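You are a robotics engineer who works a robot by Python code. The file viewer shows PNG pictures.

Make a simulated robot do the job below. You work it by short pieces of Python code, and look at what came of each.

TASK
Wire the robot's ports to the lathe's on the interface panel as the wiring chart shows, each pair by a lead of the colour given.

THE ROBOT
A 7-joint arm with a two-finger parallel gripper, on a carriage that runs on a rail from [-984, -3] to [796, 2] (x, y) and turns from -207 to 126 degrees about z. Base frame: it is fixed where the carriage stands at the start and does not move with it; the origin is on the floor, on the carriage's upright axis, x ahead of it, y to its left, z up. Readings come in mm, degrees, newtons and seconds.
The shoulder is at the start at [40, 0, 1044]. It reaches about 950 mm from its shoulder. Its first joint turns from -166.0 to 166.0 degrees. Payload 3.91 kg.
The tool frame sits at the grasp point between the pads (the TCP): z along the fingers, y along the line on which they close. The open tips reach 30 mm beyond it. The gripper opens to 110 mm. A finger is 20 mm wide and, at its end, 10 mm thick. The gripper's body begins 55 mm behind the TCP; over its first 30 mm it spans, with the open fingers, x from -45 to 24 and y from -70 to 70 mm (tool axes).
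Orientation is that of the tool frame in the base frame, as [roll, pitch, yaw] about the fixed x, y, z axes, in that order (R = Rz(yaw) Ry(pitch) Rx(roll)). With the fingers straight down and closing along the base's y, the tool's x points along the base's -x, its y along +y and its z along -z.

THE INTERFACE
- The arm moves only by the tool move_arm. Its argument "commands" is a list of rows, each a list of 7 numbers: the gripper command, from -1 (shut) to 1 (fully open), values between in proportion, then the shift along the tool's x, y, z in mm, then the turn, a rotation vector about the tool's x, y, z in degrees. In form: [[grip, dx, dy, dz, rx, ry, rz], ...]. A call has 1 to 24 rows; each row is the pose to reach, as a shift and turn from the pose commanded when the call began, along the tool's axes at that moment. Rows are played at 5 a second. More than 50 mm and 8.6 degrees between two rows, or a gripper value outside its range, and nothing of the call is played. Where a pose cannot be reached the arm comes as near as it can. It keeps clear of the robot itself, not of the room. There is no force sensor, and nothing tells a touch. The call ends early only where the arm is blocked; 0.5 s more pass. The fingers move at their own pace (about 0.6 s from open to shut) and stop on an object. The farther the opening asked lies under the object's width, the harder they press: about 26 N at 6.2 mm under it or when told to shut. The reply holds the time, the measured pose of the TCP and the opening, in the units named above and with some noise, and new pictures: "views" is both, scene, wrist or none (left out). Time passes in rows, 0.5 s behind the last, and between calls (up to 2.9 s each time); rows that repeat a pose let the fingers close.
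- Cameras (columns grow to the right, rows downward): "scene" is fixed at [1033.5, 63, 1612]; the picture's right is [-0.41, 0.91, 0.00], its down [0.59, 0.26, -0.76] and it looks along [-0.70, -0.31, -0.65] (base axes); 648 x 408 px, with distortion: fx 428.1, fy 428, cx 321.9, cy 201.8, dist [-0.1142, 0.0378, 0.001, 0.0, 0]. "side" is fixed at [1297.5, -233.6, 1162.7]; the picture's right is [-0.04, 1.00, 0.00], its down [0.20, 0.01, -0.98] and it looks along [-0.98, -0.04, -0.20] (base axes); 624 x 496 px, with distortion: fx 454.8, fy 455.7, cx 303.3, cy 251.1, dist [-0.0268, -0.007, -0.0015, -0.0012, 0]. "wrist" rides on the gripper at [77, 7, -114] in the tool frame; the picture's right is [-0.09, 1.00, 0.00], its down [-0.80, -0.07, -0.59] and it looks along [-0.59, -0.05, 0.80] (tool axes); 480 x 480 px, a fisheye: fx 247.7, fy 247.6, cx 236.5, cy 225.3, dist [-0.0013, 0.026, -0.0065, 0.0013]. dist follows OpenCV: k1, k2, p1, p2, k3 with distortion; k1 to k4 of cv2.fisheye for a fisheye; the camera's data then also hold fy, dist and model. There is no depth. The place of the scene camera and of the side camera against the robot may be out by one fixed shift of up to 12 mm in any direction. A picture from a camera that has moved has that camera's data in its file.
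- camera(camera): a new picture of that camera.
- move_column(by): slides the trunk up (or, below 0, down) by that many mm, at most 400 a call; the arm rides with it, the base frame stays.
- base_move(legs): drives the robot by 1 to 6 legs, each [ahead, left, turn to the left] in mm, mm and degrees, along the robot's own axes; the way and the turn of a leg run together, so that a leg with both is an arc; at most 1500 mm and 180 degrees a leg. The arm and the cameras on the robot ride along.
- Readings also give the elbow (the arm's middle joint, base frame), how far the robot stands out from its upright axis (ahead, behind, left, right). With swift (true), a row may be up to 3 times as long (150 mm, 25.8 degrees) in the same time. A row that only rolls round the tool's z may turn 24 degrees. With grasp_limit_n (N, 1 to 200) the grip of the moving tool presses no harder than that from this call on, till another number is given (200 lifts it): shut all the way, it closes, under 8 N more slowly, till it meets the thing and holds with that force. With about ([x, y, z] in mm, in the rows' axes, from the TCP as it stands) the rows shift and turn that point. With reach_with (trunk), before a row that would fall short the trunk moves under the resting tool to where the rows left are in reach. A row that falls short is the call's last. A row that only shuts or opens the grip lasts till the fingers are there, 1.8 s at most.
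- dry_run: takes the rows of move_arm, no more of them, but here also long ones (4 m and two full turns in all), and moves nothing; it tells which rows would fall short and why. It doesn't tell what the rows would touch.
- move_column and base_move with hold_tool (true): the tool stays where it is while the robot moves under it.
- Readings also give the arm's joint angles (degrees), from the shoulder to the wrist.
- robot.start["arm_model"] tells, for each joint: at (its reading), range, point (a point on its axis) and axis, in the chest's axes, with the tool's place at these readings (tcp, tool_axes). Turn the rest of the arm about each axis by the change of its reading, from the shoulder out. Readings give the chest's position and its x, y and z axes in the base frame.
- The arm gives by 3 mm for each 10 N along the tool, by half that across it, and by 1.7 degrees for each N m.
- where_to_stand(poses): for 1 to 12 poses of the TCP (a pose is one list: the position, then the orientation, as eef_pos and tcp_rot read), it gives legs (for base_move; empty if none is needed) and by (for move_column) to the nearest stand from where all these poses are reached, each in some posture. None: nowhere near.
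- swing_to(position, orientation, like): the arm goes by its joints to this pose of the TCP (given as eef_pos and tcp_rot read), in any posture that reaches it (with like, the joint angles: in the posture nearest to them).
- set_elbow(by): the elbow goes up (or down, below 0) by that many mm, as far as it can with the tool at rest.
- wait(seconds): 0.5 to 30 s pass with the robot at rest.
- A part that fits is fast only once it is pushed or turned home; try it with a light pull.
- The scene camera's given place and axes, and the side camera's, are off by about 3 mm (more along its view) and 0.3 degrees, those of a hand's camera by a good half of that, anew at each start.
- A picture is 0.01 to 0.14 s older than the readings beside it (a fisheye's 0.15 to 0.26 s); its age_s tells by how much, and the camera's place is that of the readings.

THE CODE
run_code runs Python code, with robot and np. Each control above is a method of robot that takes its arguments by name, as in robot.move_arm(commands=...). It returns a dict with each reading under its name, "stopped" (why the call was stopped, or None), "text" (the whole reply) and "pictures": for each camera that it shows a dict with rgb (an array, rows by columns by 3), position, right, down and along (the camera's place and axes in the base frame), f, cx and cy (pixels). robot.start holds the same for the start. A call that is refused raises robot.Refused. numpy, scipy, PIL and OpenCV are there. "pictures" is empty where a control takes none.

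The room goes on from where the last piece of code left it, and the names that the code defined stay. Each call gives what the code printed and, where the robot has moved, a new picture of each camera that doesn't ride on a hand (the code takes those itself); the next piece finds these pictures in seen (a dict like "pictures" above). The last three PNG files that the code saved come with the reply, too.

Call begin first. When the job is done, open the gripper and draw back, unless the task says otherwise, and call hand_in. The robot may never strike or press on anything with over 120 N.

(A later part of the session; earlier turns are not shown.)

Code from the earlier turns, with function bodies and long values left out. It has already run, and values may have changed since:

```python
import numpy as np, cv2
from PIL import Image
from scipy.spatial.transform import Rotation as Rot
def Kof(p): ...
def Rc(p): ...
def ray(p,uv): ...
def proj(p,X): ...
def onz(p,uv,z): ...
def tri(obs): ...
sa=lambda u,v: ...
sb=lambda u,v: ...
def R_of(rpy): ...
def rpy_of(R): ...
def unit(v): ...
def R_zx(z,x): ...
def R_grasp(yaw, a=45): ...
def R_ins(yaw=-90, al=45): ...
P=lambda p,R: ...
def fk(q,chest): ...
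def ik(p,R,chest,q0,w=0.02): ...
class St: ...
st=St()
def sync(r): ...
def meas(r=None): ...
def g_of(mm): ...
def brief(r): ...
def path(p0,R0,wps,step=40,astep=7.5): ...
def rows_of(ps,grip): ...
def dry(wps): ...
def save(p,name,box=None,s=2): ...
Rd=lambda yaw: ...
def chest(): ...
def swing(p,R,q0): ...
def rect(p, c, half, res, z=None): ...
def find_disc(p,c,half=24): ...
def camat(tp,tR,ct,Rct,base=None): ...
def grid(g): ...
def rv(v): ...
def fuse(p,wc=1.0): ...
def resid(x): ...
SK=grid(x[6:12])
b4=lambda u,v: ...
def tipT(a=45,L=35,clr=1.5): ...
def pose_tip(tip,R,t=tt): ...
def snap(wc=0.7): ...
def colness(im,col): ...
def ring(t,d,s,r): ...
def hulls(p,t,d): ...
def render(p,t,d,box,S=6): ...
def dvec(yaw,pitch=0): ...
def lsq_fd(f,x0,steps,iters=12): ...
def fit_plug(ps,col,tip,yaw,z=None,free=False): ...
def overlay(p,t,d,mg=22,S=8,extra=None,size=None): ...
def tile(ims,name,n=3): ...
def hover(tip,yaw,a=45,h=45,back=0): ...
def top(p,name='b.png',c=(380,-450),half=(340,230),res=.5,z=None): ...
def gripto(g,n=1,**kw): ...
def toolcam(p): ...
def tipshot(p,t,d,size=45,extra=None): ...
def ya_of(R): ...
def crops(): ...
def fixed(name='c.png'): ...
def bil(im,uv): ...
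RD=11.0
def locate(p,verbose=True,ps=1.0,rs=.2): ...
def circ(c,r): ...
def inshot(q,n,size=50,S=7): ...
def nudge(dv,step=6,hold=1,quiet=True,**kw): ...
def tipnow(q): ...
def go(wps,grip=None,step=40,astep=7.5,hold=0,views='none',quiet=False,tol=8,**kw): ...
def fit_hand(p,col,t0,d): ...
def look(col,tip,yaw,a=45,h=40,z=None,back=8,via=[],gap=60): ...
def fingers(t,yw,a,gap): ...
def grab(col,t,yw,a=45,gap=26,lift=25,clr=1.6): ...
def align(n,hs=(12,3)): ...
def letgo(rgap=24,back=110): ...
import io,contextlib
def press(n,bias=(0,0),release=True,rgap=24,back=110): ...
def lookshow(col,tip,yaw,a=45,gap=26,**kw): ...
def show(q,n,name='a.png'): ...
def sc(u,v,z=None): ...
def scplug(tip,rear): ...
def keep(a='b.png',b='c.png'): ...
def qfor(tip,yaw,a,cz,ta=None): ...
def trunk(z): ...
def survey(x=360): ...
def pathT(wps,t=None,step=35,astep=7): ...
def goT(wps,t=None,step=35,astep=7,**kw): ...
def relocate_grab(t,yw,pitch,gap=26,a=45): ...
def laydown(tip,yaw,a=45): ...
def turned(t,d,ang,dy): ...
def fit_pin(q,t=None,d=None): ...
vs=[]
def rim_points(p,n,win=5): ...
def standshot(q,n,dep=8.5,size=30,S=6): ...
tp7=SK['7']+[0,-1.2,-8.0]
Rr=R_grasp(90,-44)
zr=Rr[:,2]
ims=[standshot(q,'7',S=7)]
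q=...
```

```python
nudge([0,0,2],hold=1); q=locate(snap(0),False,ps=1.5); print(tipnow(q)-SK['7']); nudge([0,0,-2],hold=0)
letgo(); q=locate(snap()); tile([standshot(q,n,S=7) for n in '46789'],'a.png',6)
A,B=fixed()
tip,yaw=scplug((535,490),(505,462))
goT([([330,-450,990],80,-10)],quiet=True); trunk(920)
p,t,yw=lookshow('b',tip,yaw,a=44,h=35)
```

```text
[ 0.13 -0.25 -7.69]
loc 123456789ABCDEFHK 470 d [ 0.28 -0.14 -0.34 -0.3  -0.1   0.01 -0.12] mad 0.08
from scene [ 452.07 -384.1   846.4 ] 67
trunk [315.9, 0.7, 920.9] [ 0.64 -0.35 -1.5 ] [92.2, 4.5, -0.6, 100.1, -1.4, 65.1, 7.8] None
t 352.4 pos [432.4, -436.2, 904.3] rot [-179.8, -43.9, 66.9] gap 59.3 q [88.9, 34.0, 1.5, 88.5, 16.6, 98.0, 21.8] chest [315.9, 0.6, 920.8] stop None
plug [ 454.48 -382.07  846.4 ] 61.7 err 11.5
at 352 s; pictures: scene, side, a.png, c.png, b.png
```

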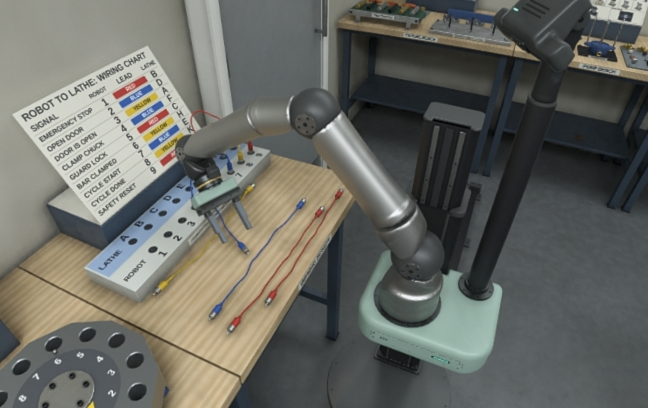

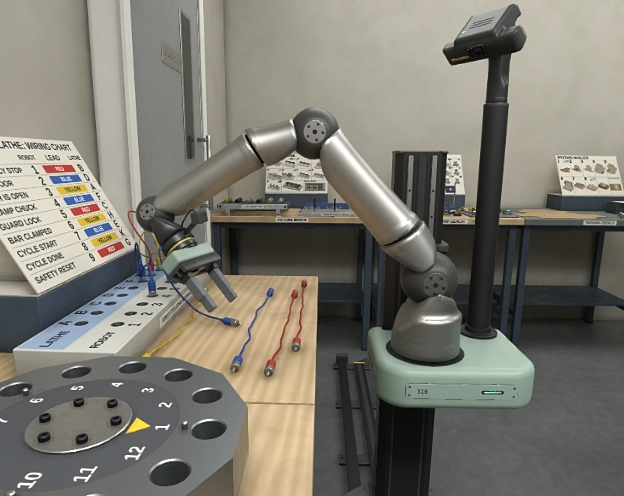

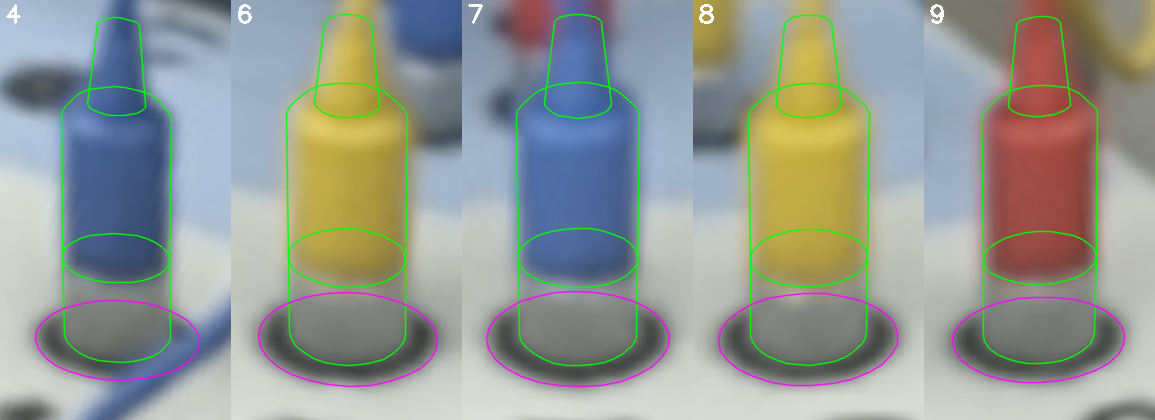

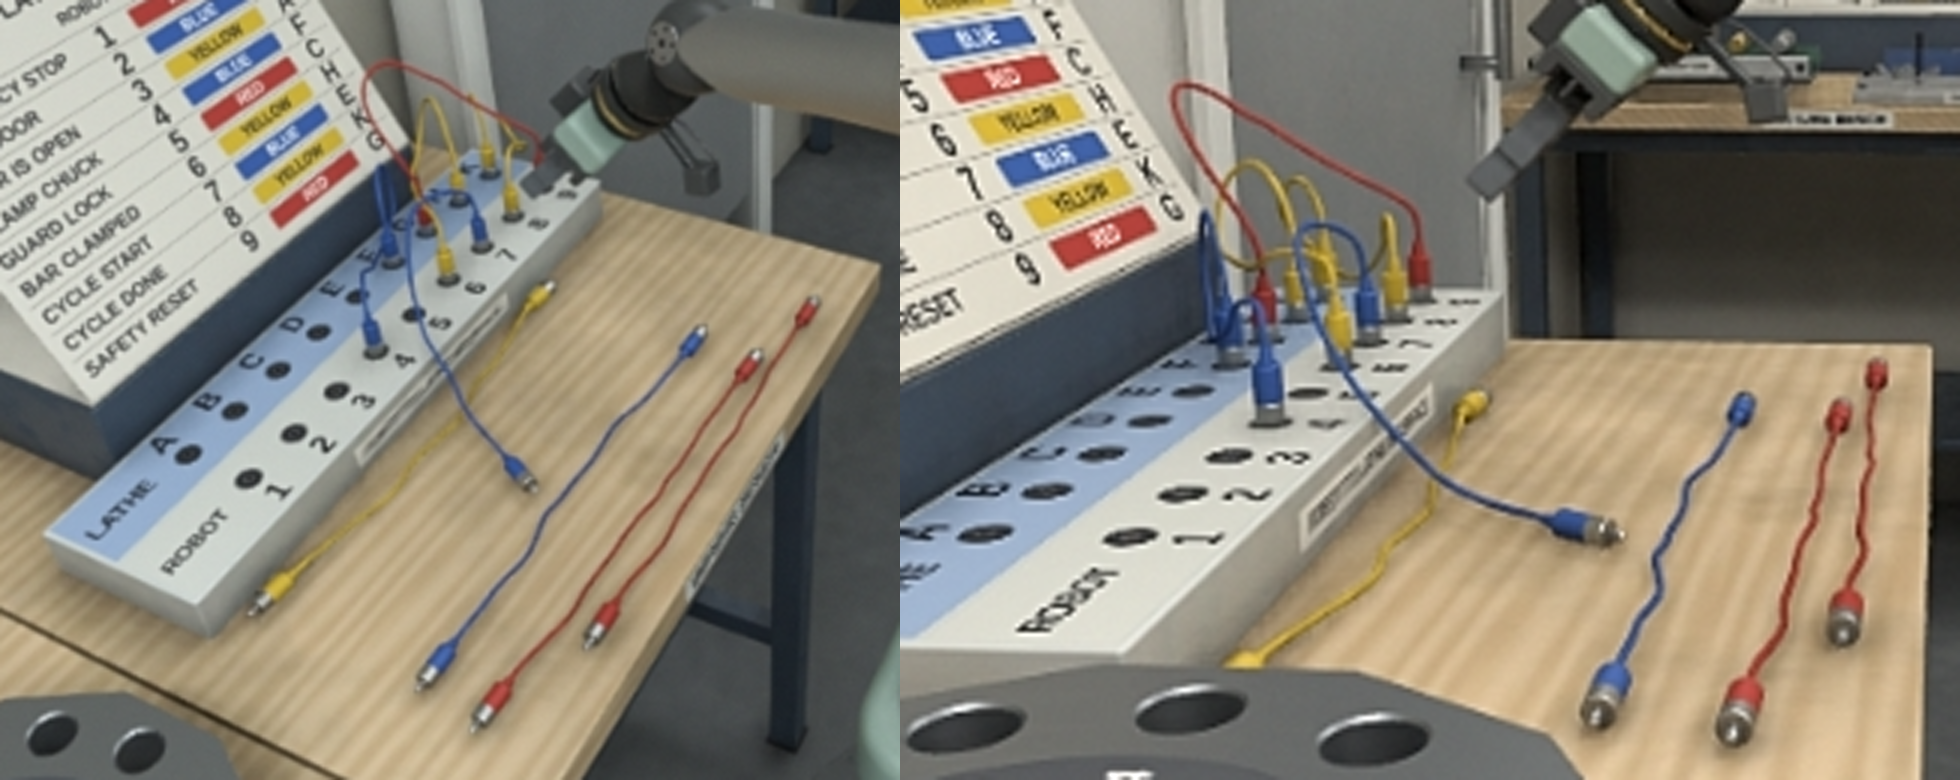

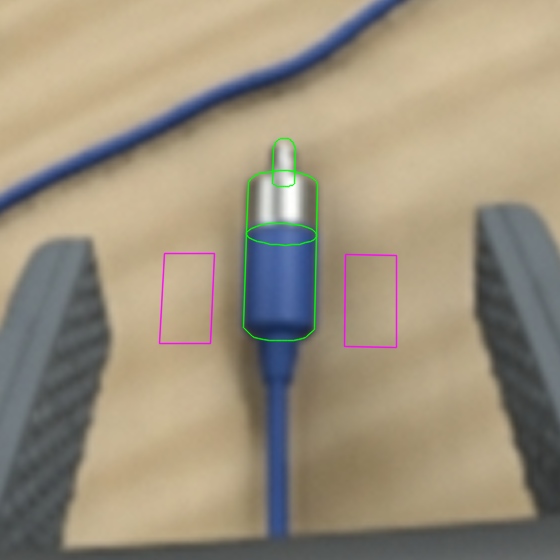

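```python
LG=32.5
def grab(col,t,yw,a=45,gap=26,lift=25,clr=1.3):
    st.tt,st.dt=tipT(a,LG,clr); st.col=col; st.a=a
    goT([(t+[0,0,22],yw,a)],grip=g_of(gap),hold=2,quiet=True)
    p=snap(1); e=(t+[0,0,22])-(p['fp']+p['fR']@st.tt)
    t2,yw2,_,er=fit_plug(p,col,t,yw,t[2])
    if np.linalg.norm(t2-t)<3: e[:2]+=(t2-t)[:2]*.7
    else: print('plug moved',t2,yw2); raise RuntimeError('moved')
    nudge(e+[0,0,-22],step=8,hold=2)
    pa=snap(0); r=gripto(-1,2); pb=snap(0); pb2=snap(0)
    zs=[(x['fp']+x['fR']@st.tt)[2] for x in (pa,pb,pb2)]
    Rm=Rot.from_matrix([x['fR'] for x in (pa,pb,pb2)]).mean().as_matrix()
    up=Rm.T@[0,0,1.]; up[1]=0; up=unit(up); d=unit(st.dt-up*(st.dt@up))
    t0=st.tt+up*(t[2]-np.mean(zs))
    xb=fit_hand(pb,col,t0,d)
    nudge([0,0,lift],step=10,hold=2); pc=snap(); xc=fit_hand(pc,col,t0,d)
    print('gap',r['finger_gap'],st.last['finger_gap'],'z',np.round(zs,1),'corr',e,'hand fit',xb,xc)
    st.tt=t0+d*xc[0]; st.dt=d; st.pc=pc
    tile([overlay(toolcam(x),st.tt,st.dt,S=5,size=50) for x in (pa,pb,pc)],'a.png')
    return r['finger_gap']
def pincheck(n,thr=2.5):
    q=locate(snap(),False); x,e=fit_pin(q); print('pin fit',x,round(e,1),'hand',fit_hand(q,st.col,st.tt,st.dt))
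    with contextlib.redirect_stdout(io.StringIO()): st.pim=inshot(q,n,30,8)
    return x,e
grab('b',t,yw,a=44)
goT([([435,-410,920],65,20),([400,-440,950],80,-15)],quiet=True)
trunk(810)
goT([([350,-480,960],90,-46),([343,-520,925],90,-46),(SK['5']+[0,0,13],90,-46,20)],hold=2)
x,e=pincheck('5'); Image.fromarray(st.pim).save('b.png'); A,B=fixed()
```

```text
gap 13.5 13.5 z [846.7 846.8 846.8] corr [-0.52  1.15  0.21] hand fit [-0.12  0.04] [ 0.05 -0.15]
trunk [315.2, 0.8, 808.4] [0.81 0.42 0.86] [82.0, -0.5, -0.3, 94.8, -4.7, 71.5, 18.7] None
t 363.6 pos [342.3, -552.5, 945.5] rot [-179.8, 46.0, 89.9] gap 13.5 q [79.9, 3.2, -12.3, 108.7, 4.8, 22.3, -5.4] chest [315.2, 0.7, 808.4] stop None
pin fit [-1.4  -0.08] 4.5 hand [-0.6  -0.29]
at 364 s; pictures: scene, side, a.png, b.png, c.png
```

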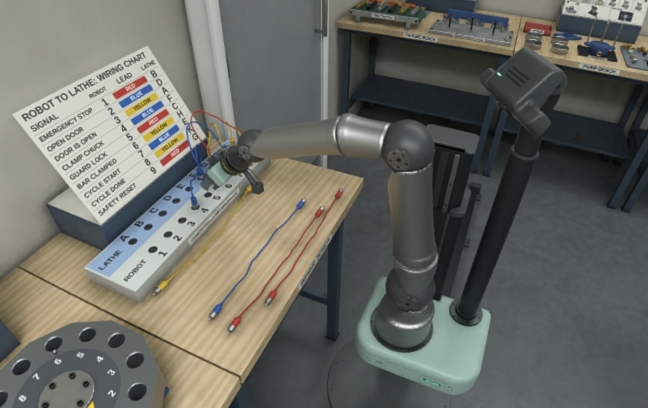

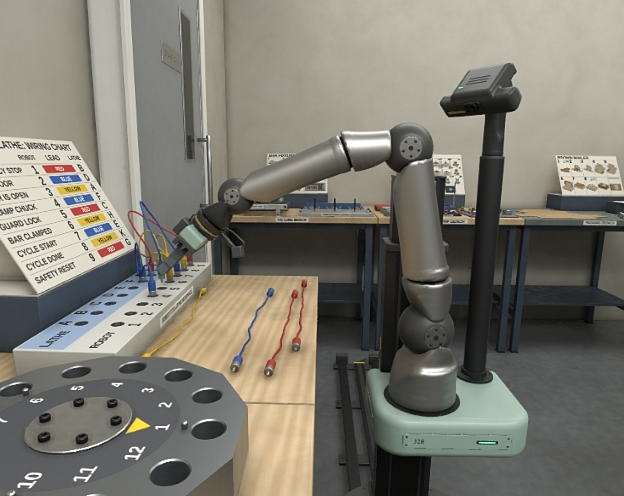

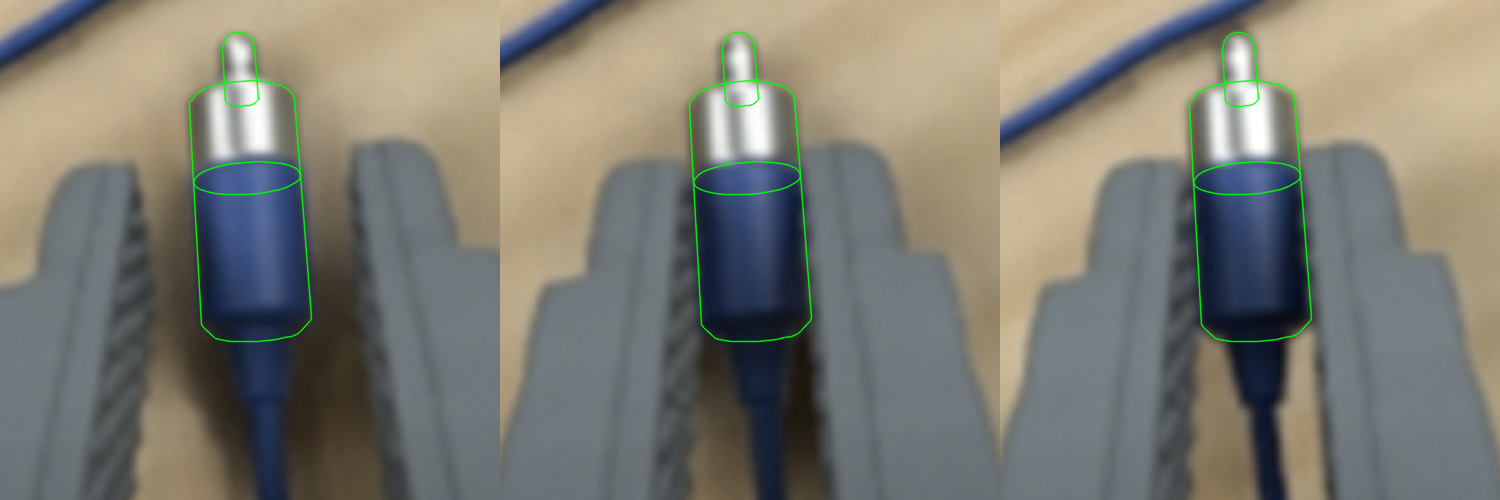

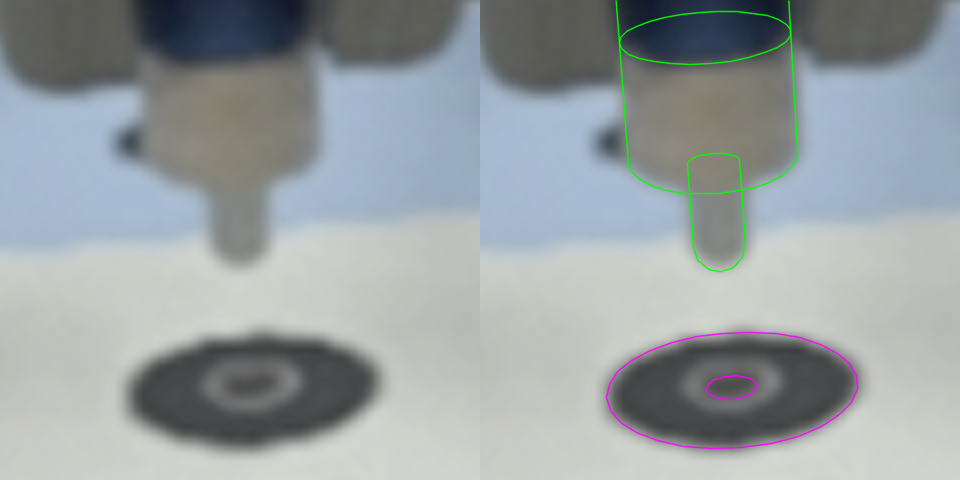

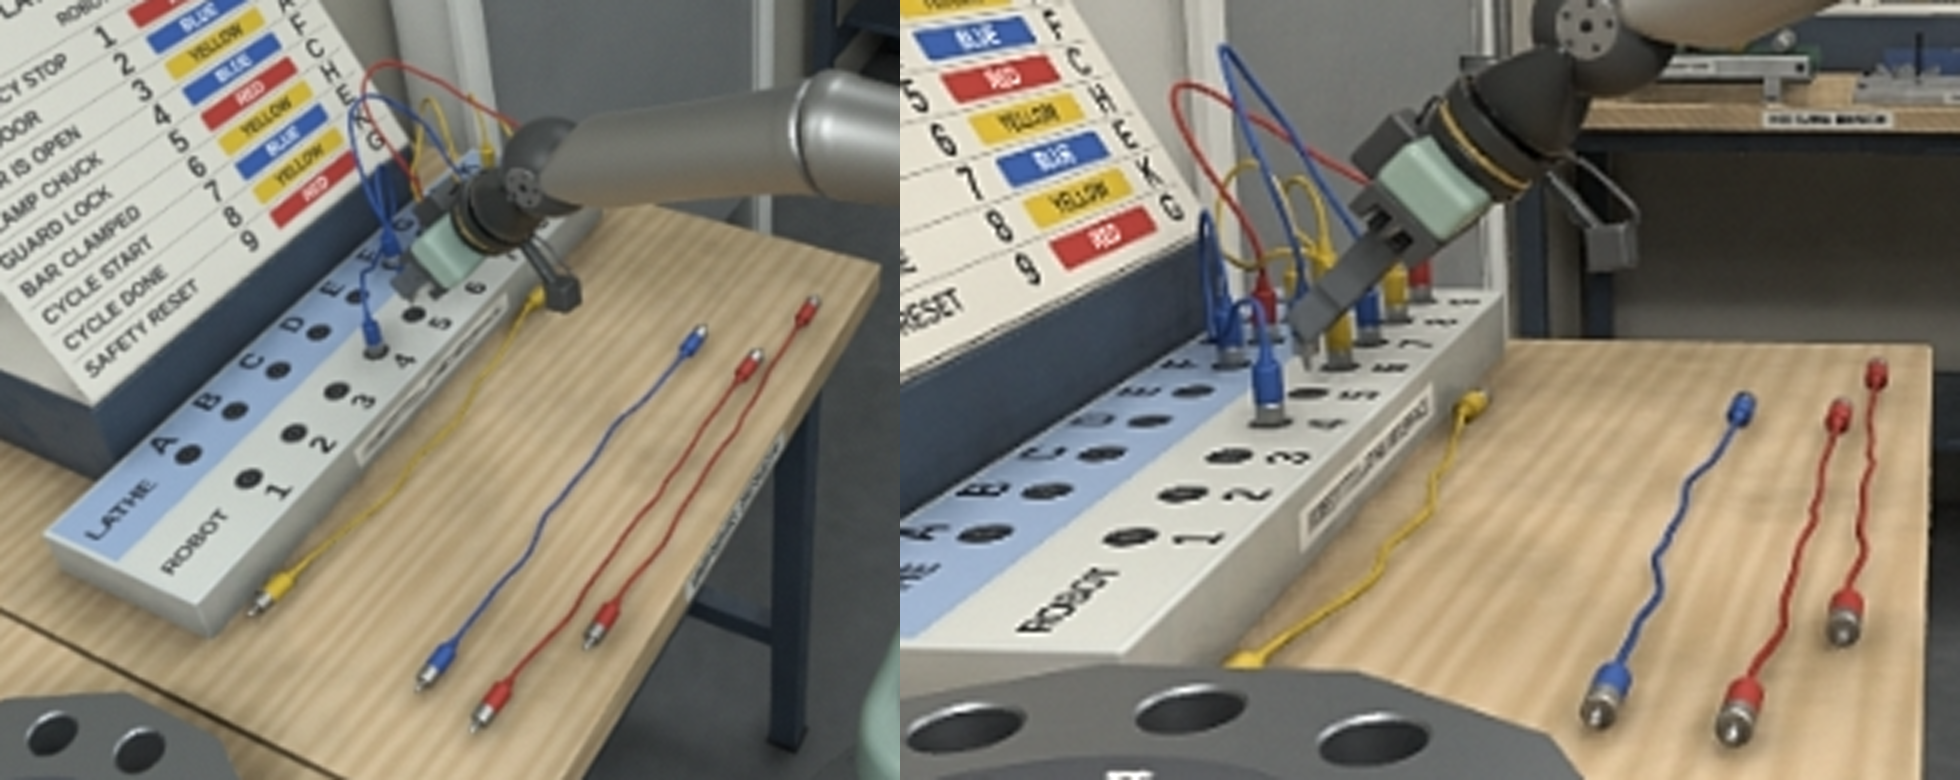

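```python
goT([(SK['5']+[0,-18,6],90,-46,10),(SK['E']+[0,0,6],90,-46,10)],hold=2)
q=align('E',(3.5,)); show(q,'E','b.png')
```

```text
t 365.6 pos [343.2, -617.3, 937.4] rot [-179.9, 46.0, 89.9] gap 13.5 q [81.4, 13.0, -11.8, 97.7, 9.3, 23.8, -8.6] chest [315.2, 0.7, 808.4] stop None
loc 34567BCDEFGHK 379 d [ 0.17 -0.87  0.22 -0.13 -0.05  0.02 -0.06] mad 0.1
hand fit now [-0.01 -0.1 ]
tip-socket [ 0.27 -0.71  4.26] dir [-0.  0. -1.]
at 366 s; pictures: scene, side, b.png
```

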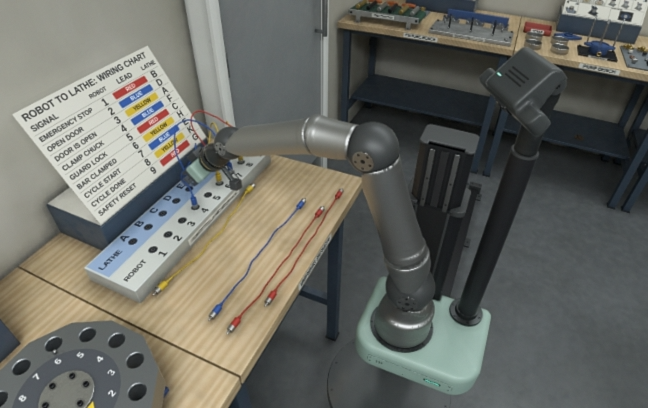

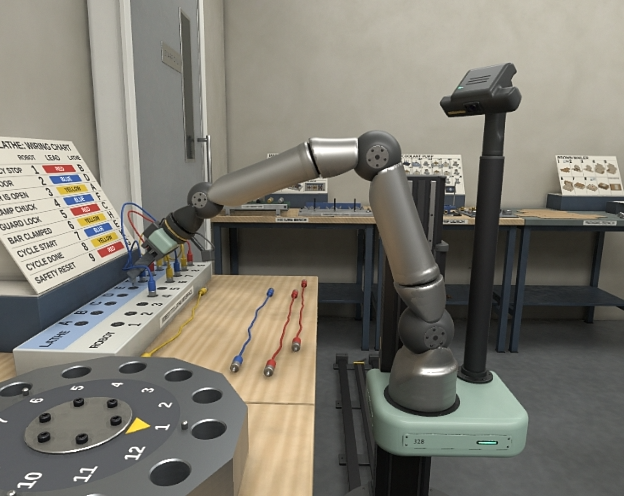

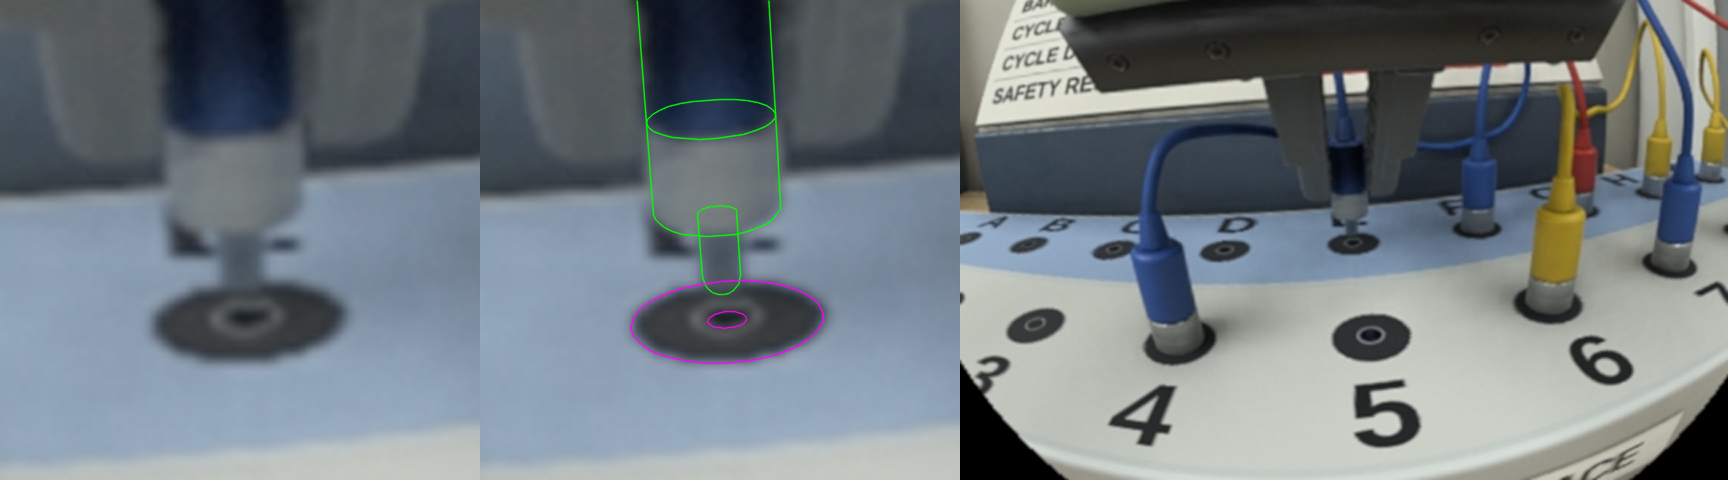

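```python
if press('E',back=140):
    keep()
    p,t,yw=lookshow('b',(656,-357),0,a=45,via=[([450,-440,1000],70,-15),([600,-390,950],20,25)])
    grab('b',t,yw,a=45)
```

```text
cmd -6.5 tip [ 0.06  0.11 -2.75] hand [ 0.22 -0.11] rot [-0.54  0.09 -0.17] 13.5
cmd -17.0 tip [ 0.03 -0.1  -9.14] hand [ 0.44 -0.1 ] rot [-1.04  0.12 -0.18] 13.5
cmd -19.5 tip [ 0.   -0.1  -9.17] hand [ 0.52 -0.12] rot [-1.36  0.1  -0.19] 13.5
cmd -7.2 tip [ 0.   -0.03 -9.19] hand [ 0.48 -0.02] rot [-0.24  0.1  -0.17] 13.5
SEATED E
t 379.9 pos [600.0, -357.1, 908.5] rot [179.7, -44.9, -0.1] gap 59.5 q [74.0, -0.4, -0.4, 118.5, 51.8, 59.7, 79.0] chest [314.8, 0.0, 808.7] stop None
plug [ 654.38 -357.32  846.4 ] -0.1 err 13.3
gap 13.4 13.4 z [846.6 846.7 846.7] corr [-0.87  0.32  1.13] hand fit [-0.56 -0.28] [-0.3  -0.29]
at 384 s; pictures: scene, side, c.png, b.png, a.png
```

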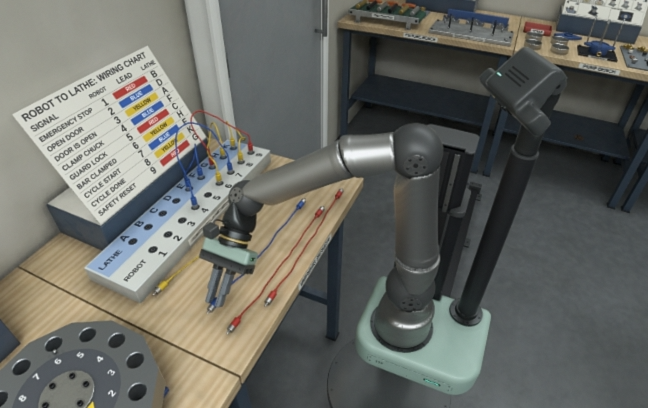

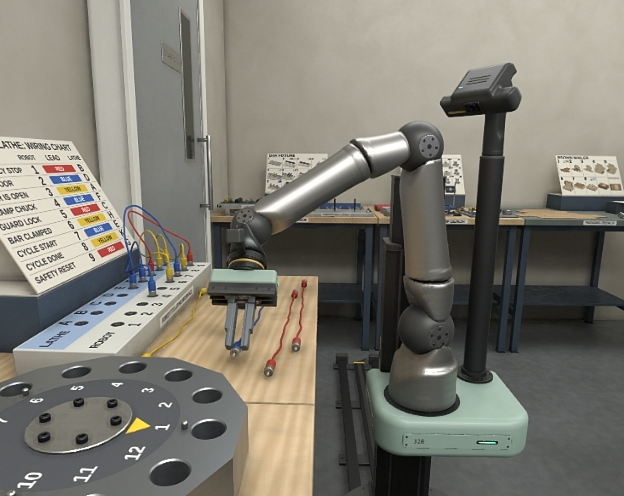

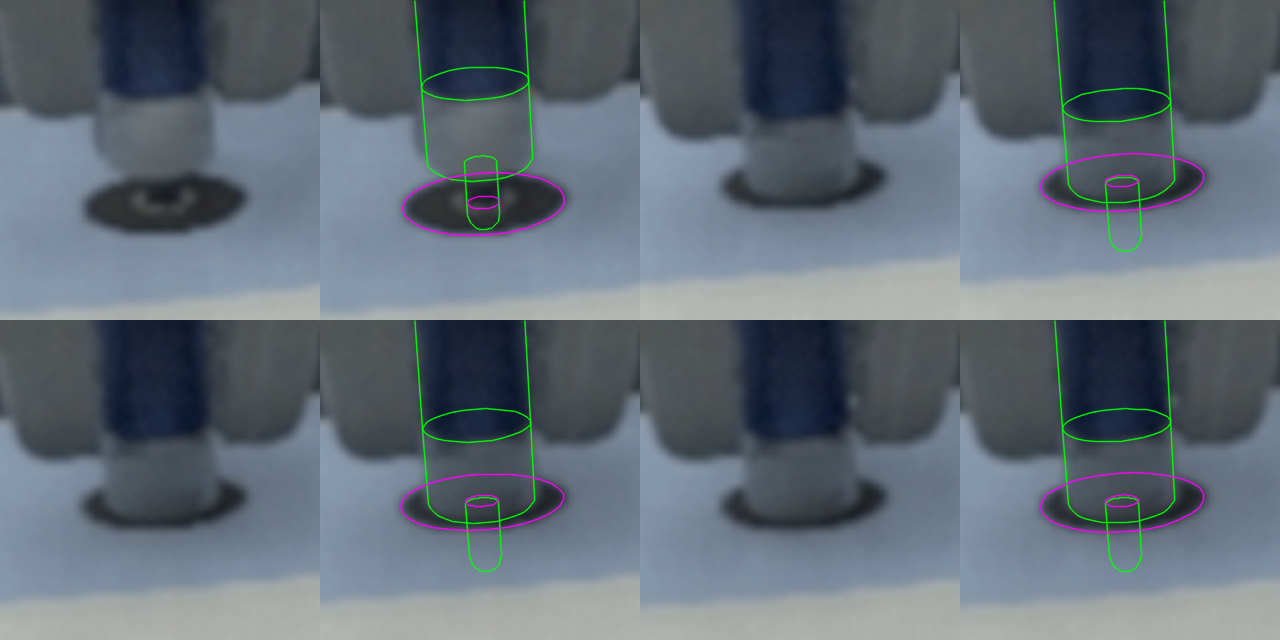

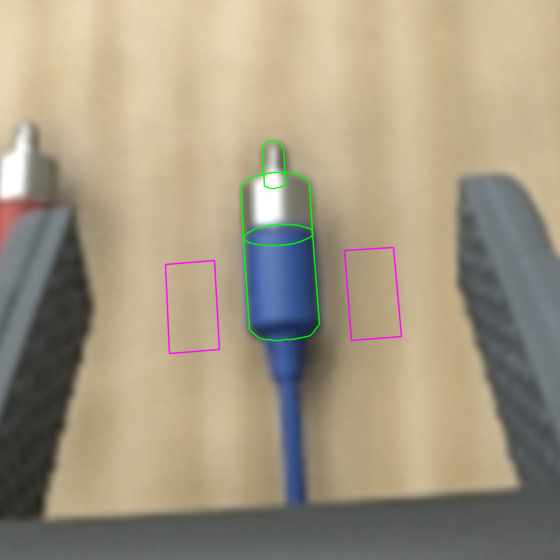

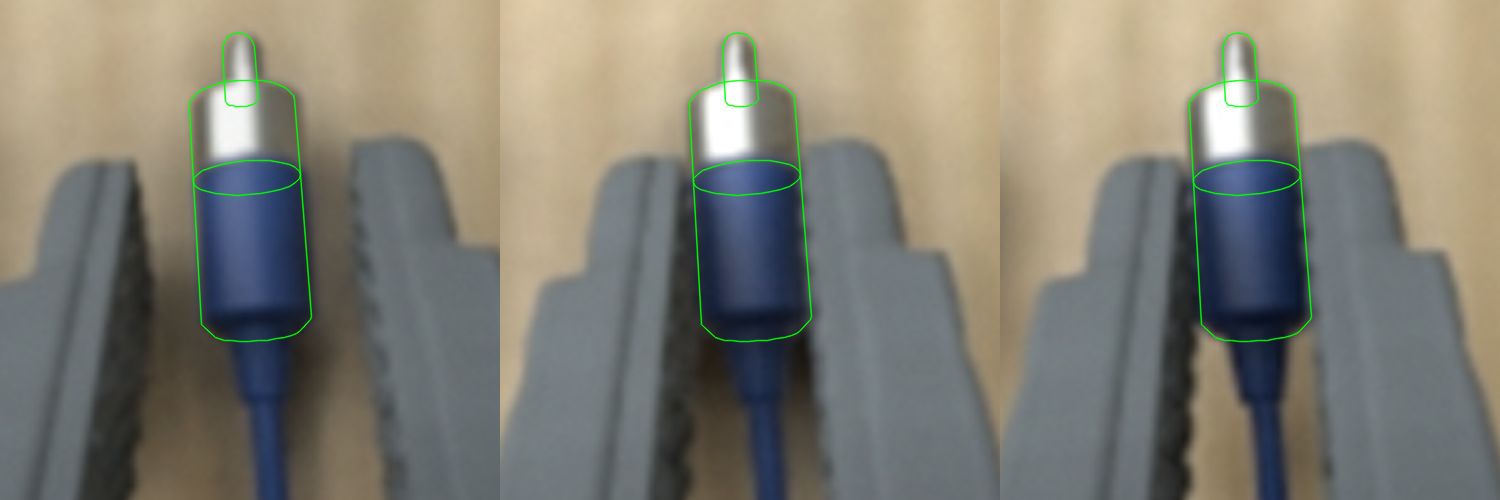

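```python
goT([([700,-405,865],-6,45,15),([640,-430,915],10,35),([560,-470,940],70,5),([511,-520,930],90,-45),(SK['2']+[0,0,13],90,-45,20)],hold=2)
x,e=pincheck('2'); Image.fromarray(st.pim).save('a.png')
q=align('2',(3.5,)); show(q,'2','b.png'); A,B=fixed()
```

```text
t 390.7 pos [510.4, -553.1, 944.3] rot [-179.7, 45.2, 90.1] gap 13.4 q [67.0, 7.5, -2.3, 103.2, -30.4, 29.7, 42.0] chest [314.8, 0.0, 808.5] stop None
pin fit [-3.47 -0.1 ] 6.6 hand [-1.11 -0.47]
loc 123456ACDF 318 d [ 0.33 -0.17 -0.49 -0.19  0.04  0.   -0.12] mad 0.1
hand fit now [-1.39 -0.41]
tip-socket [ 0.81 -0.51  3.94] dir [-0. -0. -1.]
at 392 s; pictures: scene, side, a.png, b.png, c.png
```

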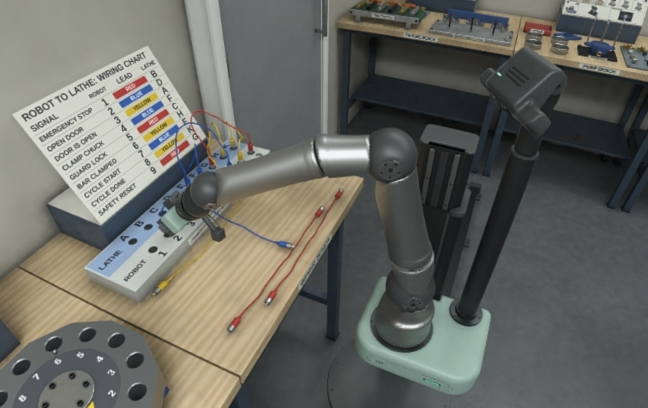

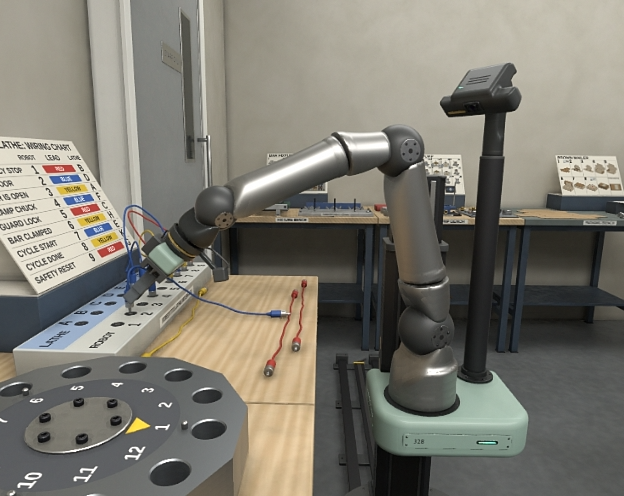

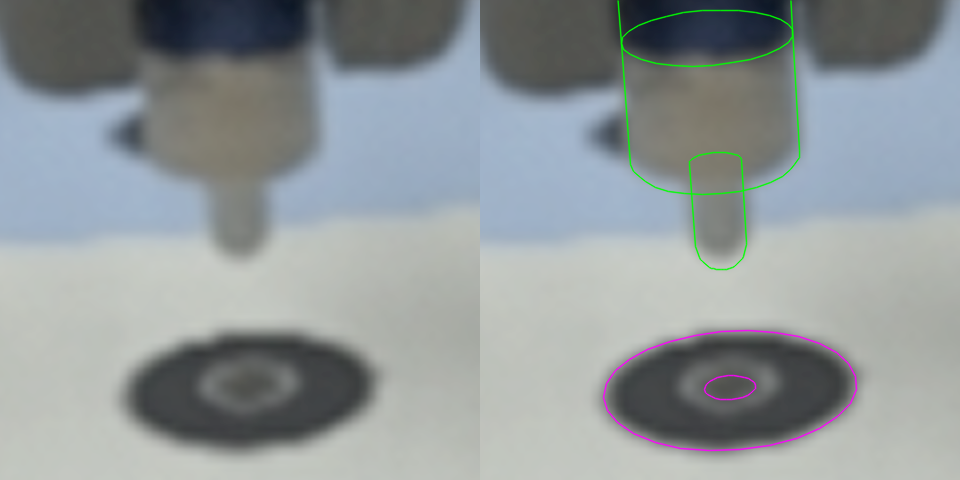

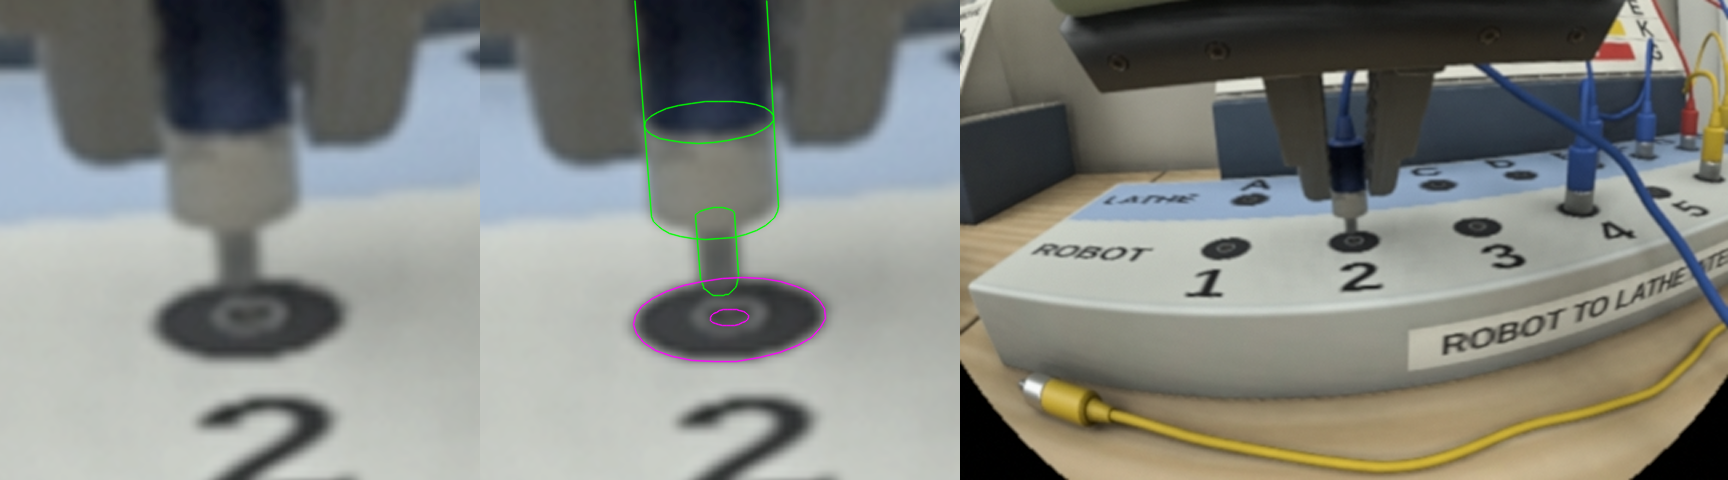

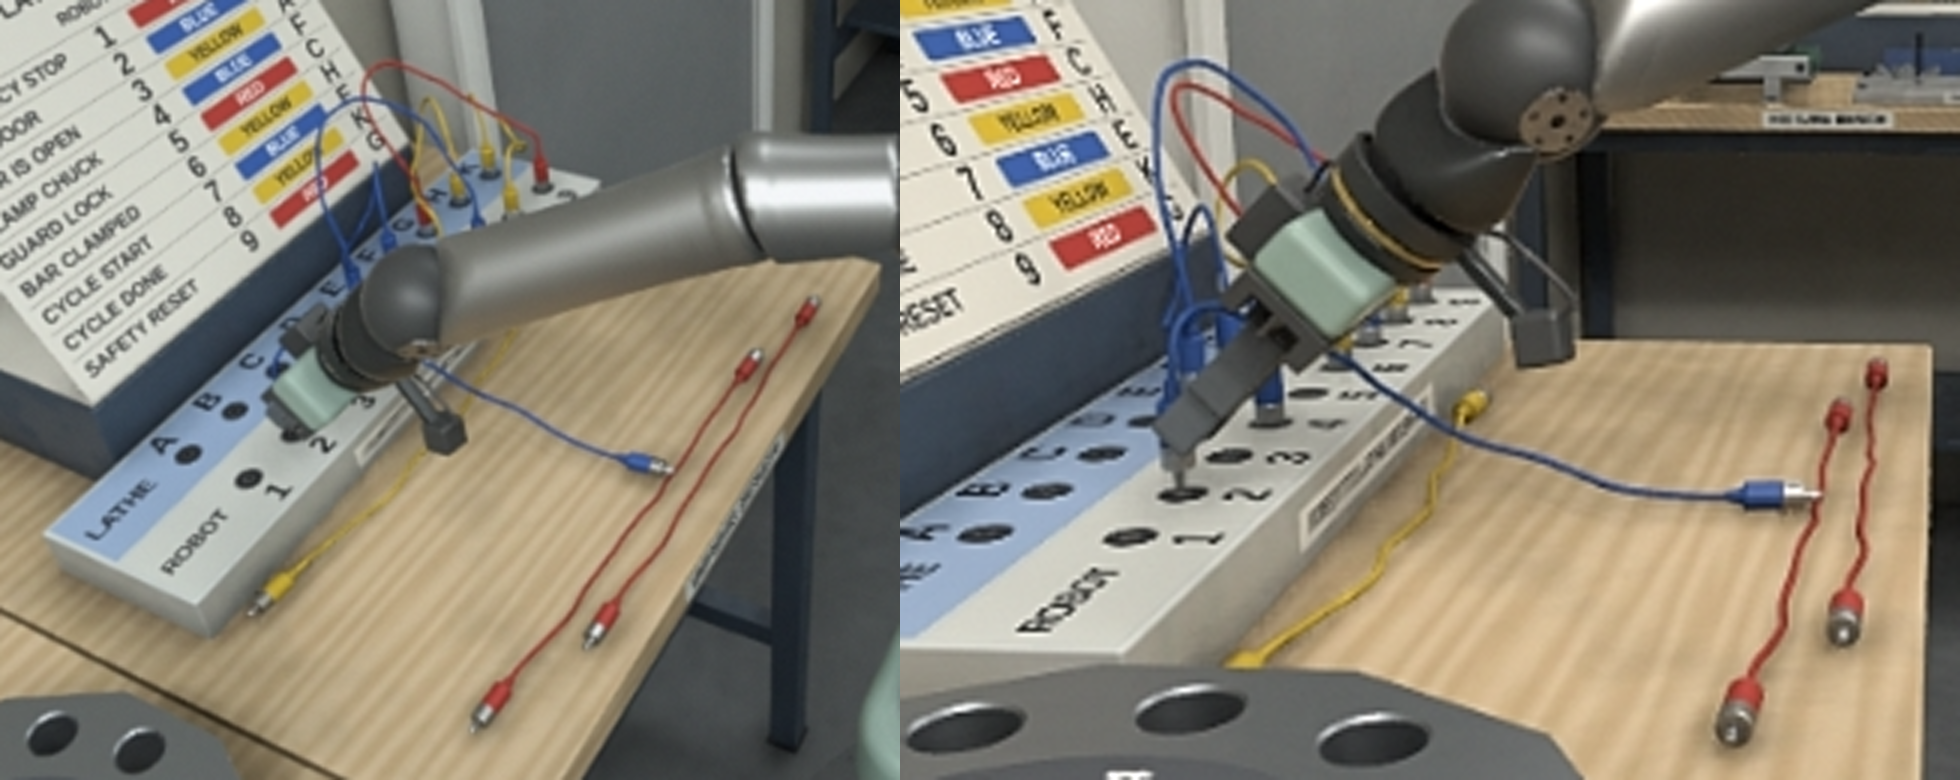

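```python
st.tt=st.tt-st.dt*.7
if press('2'):
    keep()
    tip,yaw=scplug((672,469),(626,459))
    goT([([440,-420,990],95,-10)],quiet=True); trunk(930)
    p,t,yw=lookshow('b',tip,yaw,a=46,h=35)
```

```text
cmd -6.5 tip [ 0.01  0.39 -2.72] hand [-0.54 -0.41] rot [-0.79  0.16 -0.14] 13.4
cmd -17.0 tip [ 0.    0.36 -8.5 ] hand [-0.3  -0.13] rot [-1.14 -0.02  0.02] 13.4
cmd -19.5 tip [ 0.06  0.19 -8.53] hand [-0.4  -0.19] rot [-1.63  0.01  0.  ] 13.4
cmd -6.5 tip [ 0.07  0.18 -8.57] hand [-0.53 -0.3 ] rot [-0.53  0.2  -0.12] 13.4
SEATED 2
from scene [ 385.63 -293.73  846.4 ] 98
trunk [314.8, 1.0, 928.1] [ 0.33 -0.58 -1.06] [69.7, 1.0, -8.6, 105.3, -1.0, 63.6, 7.2] None
t 407.3 pos [392.8, -349.7, 904.4] rot [-179.8, -46.1, 97.6] gap 59.5 q [75.7, 27.0, -9.8, 104.2, 1.4, 95.2, -4.5] chest [316.2, 1.5, 930.8] stop None
plug [ 385.86 -288.99  846.4 ] 91.4 err 12.2
at 407 s; pictures: scene, side, c.png, b.png
```

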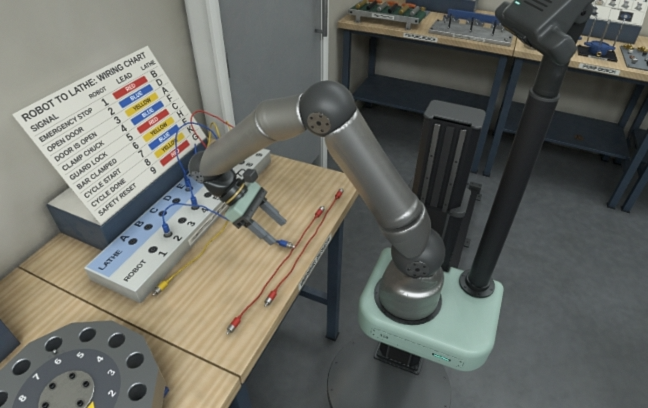

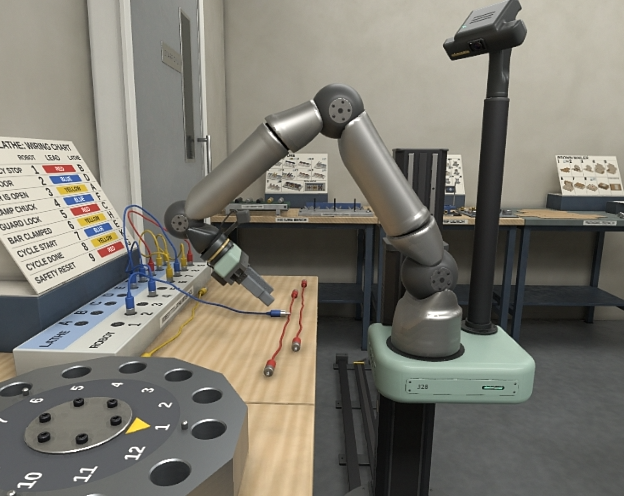

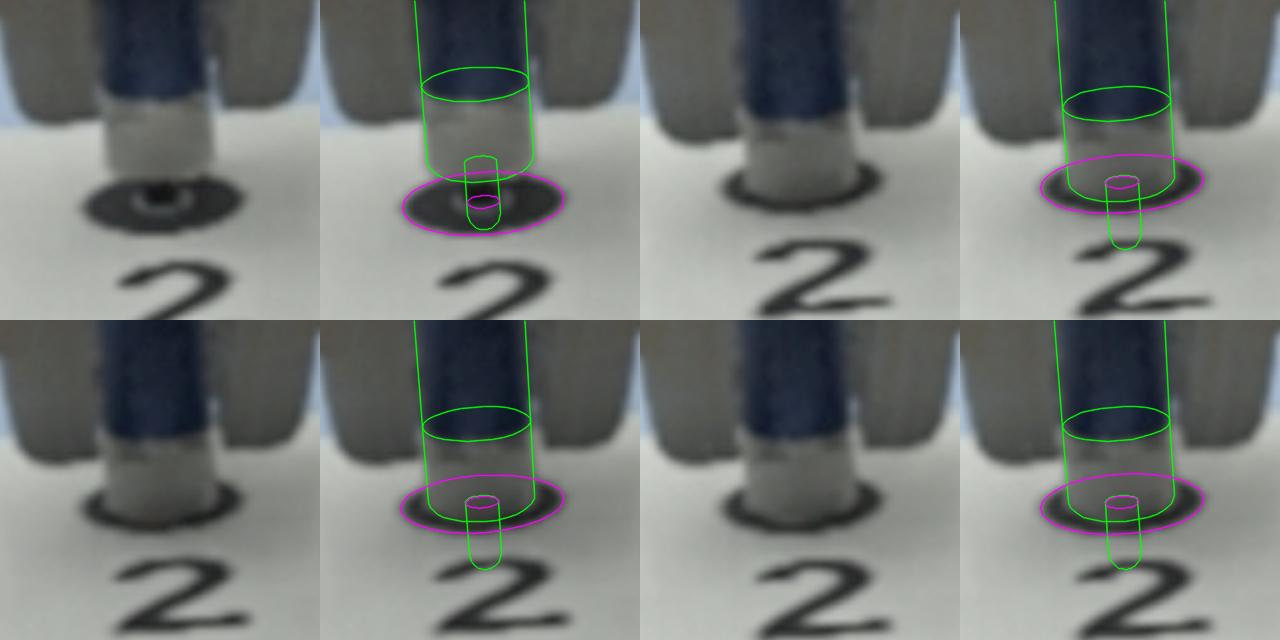

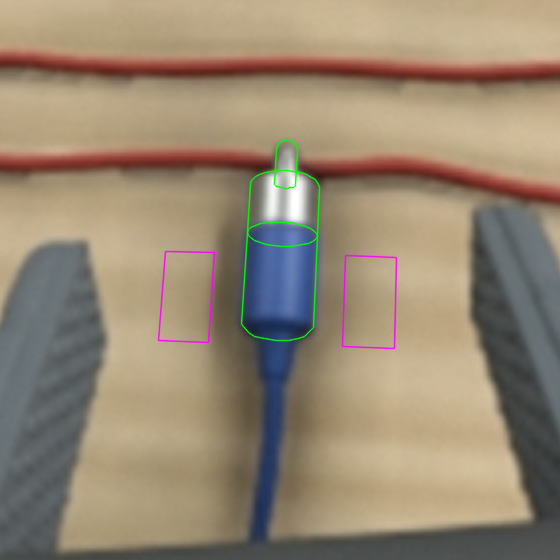

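```python
grab('b',t,yw,a=46)
goT([([390,-340,930],90,20),([410,-410,970],85,-15)],quiet=True)
trunk(810)
goT([([440,-470,965],85,-44),([455,-525,930],80,-44),(SK['3']+[0,0,13],75,-44,20)],hold=2)
x,e=pincheck('3'); Image.fromarray(st.pim).save('a.png')
goT([([445,-605,897],62,-44,15),(SK['D']+[0,0,10],60,-44,12)],hold=2)
q=align('D',(3.5,)); show(q,'D','b.png'); A,B=fixed()
```

```text
gap 13.2 13.2 z [845.6 845.6 845.6] corr [-0.37 -0.09 -0.03] hand fit [-1.83 -0.24] [-1.59 -0.  ]
trunk [315.8, 1.0, 808.8] [ 0.4  -0.47  0.63] [72.7, -5.0, -7.2, 96.6, -4.7, 73.8, 15.7] None
t 418.6 pos [460.1, -554.5, 943.4] rot [-179.9, 43.9, 75.3] gap 13.2 q [72.9, 8.0, 1.8, 102.2, -39.2, 37.7, 58.1] chest [315.8, 0.9, 808.8] stop None
pin fit [-0.94 -0.12] 8.0 hand [-0.26 -0.28]
t 420.8 pos [409.8, -620.9, 940.8] rot [-179.9, 44.2, 59.8] gap 13.2 q [73.7, 18.9, -2.7, 87.9, -40.6, 46.4, 65.8] chest [315.8, 1.0, 808.8] stop None
loc 345678BCDEFGH 373 d [ 0.45  0.02  0.3  -0.22  0.02  0.03 -0.03] mad 0.09
hand fit now [ 0.15 -0.24]
tip-socket [-0.65 -0.59  3.64] dir [-0. -0. -1.]
at 422 s; pictures: scene, side, a.png, b.png, c.png
```

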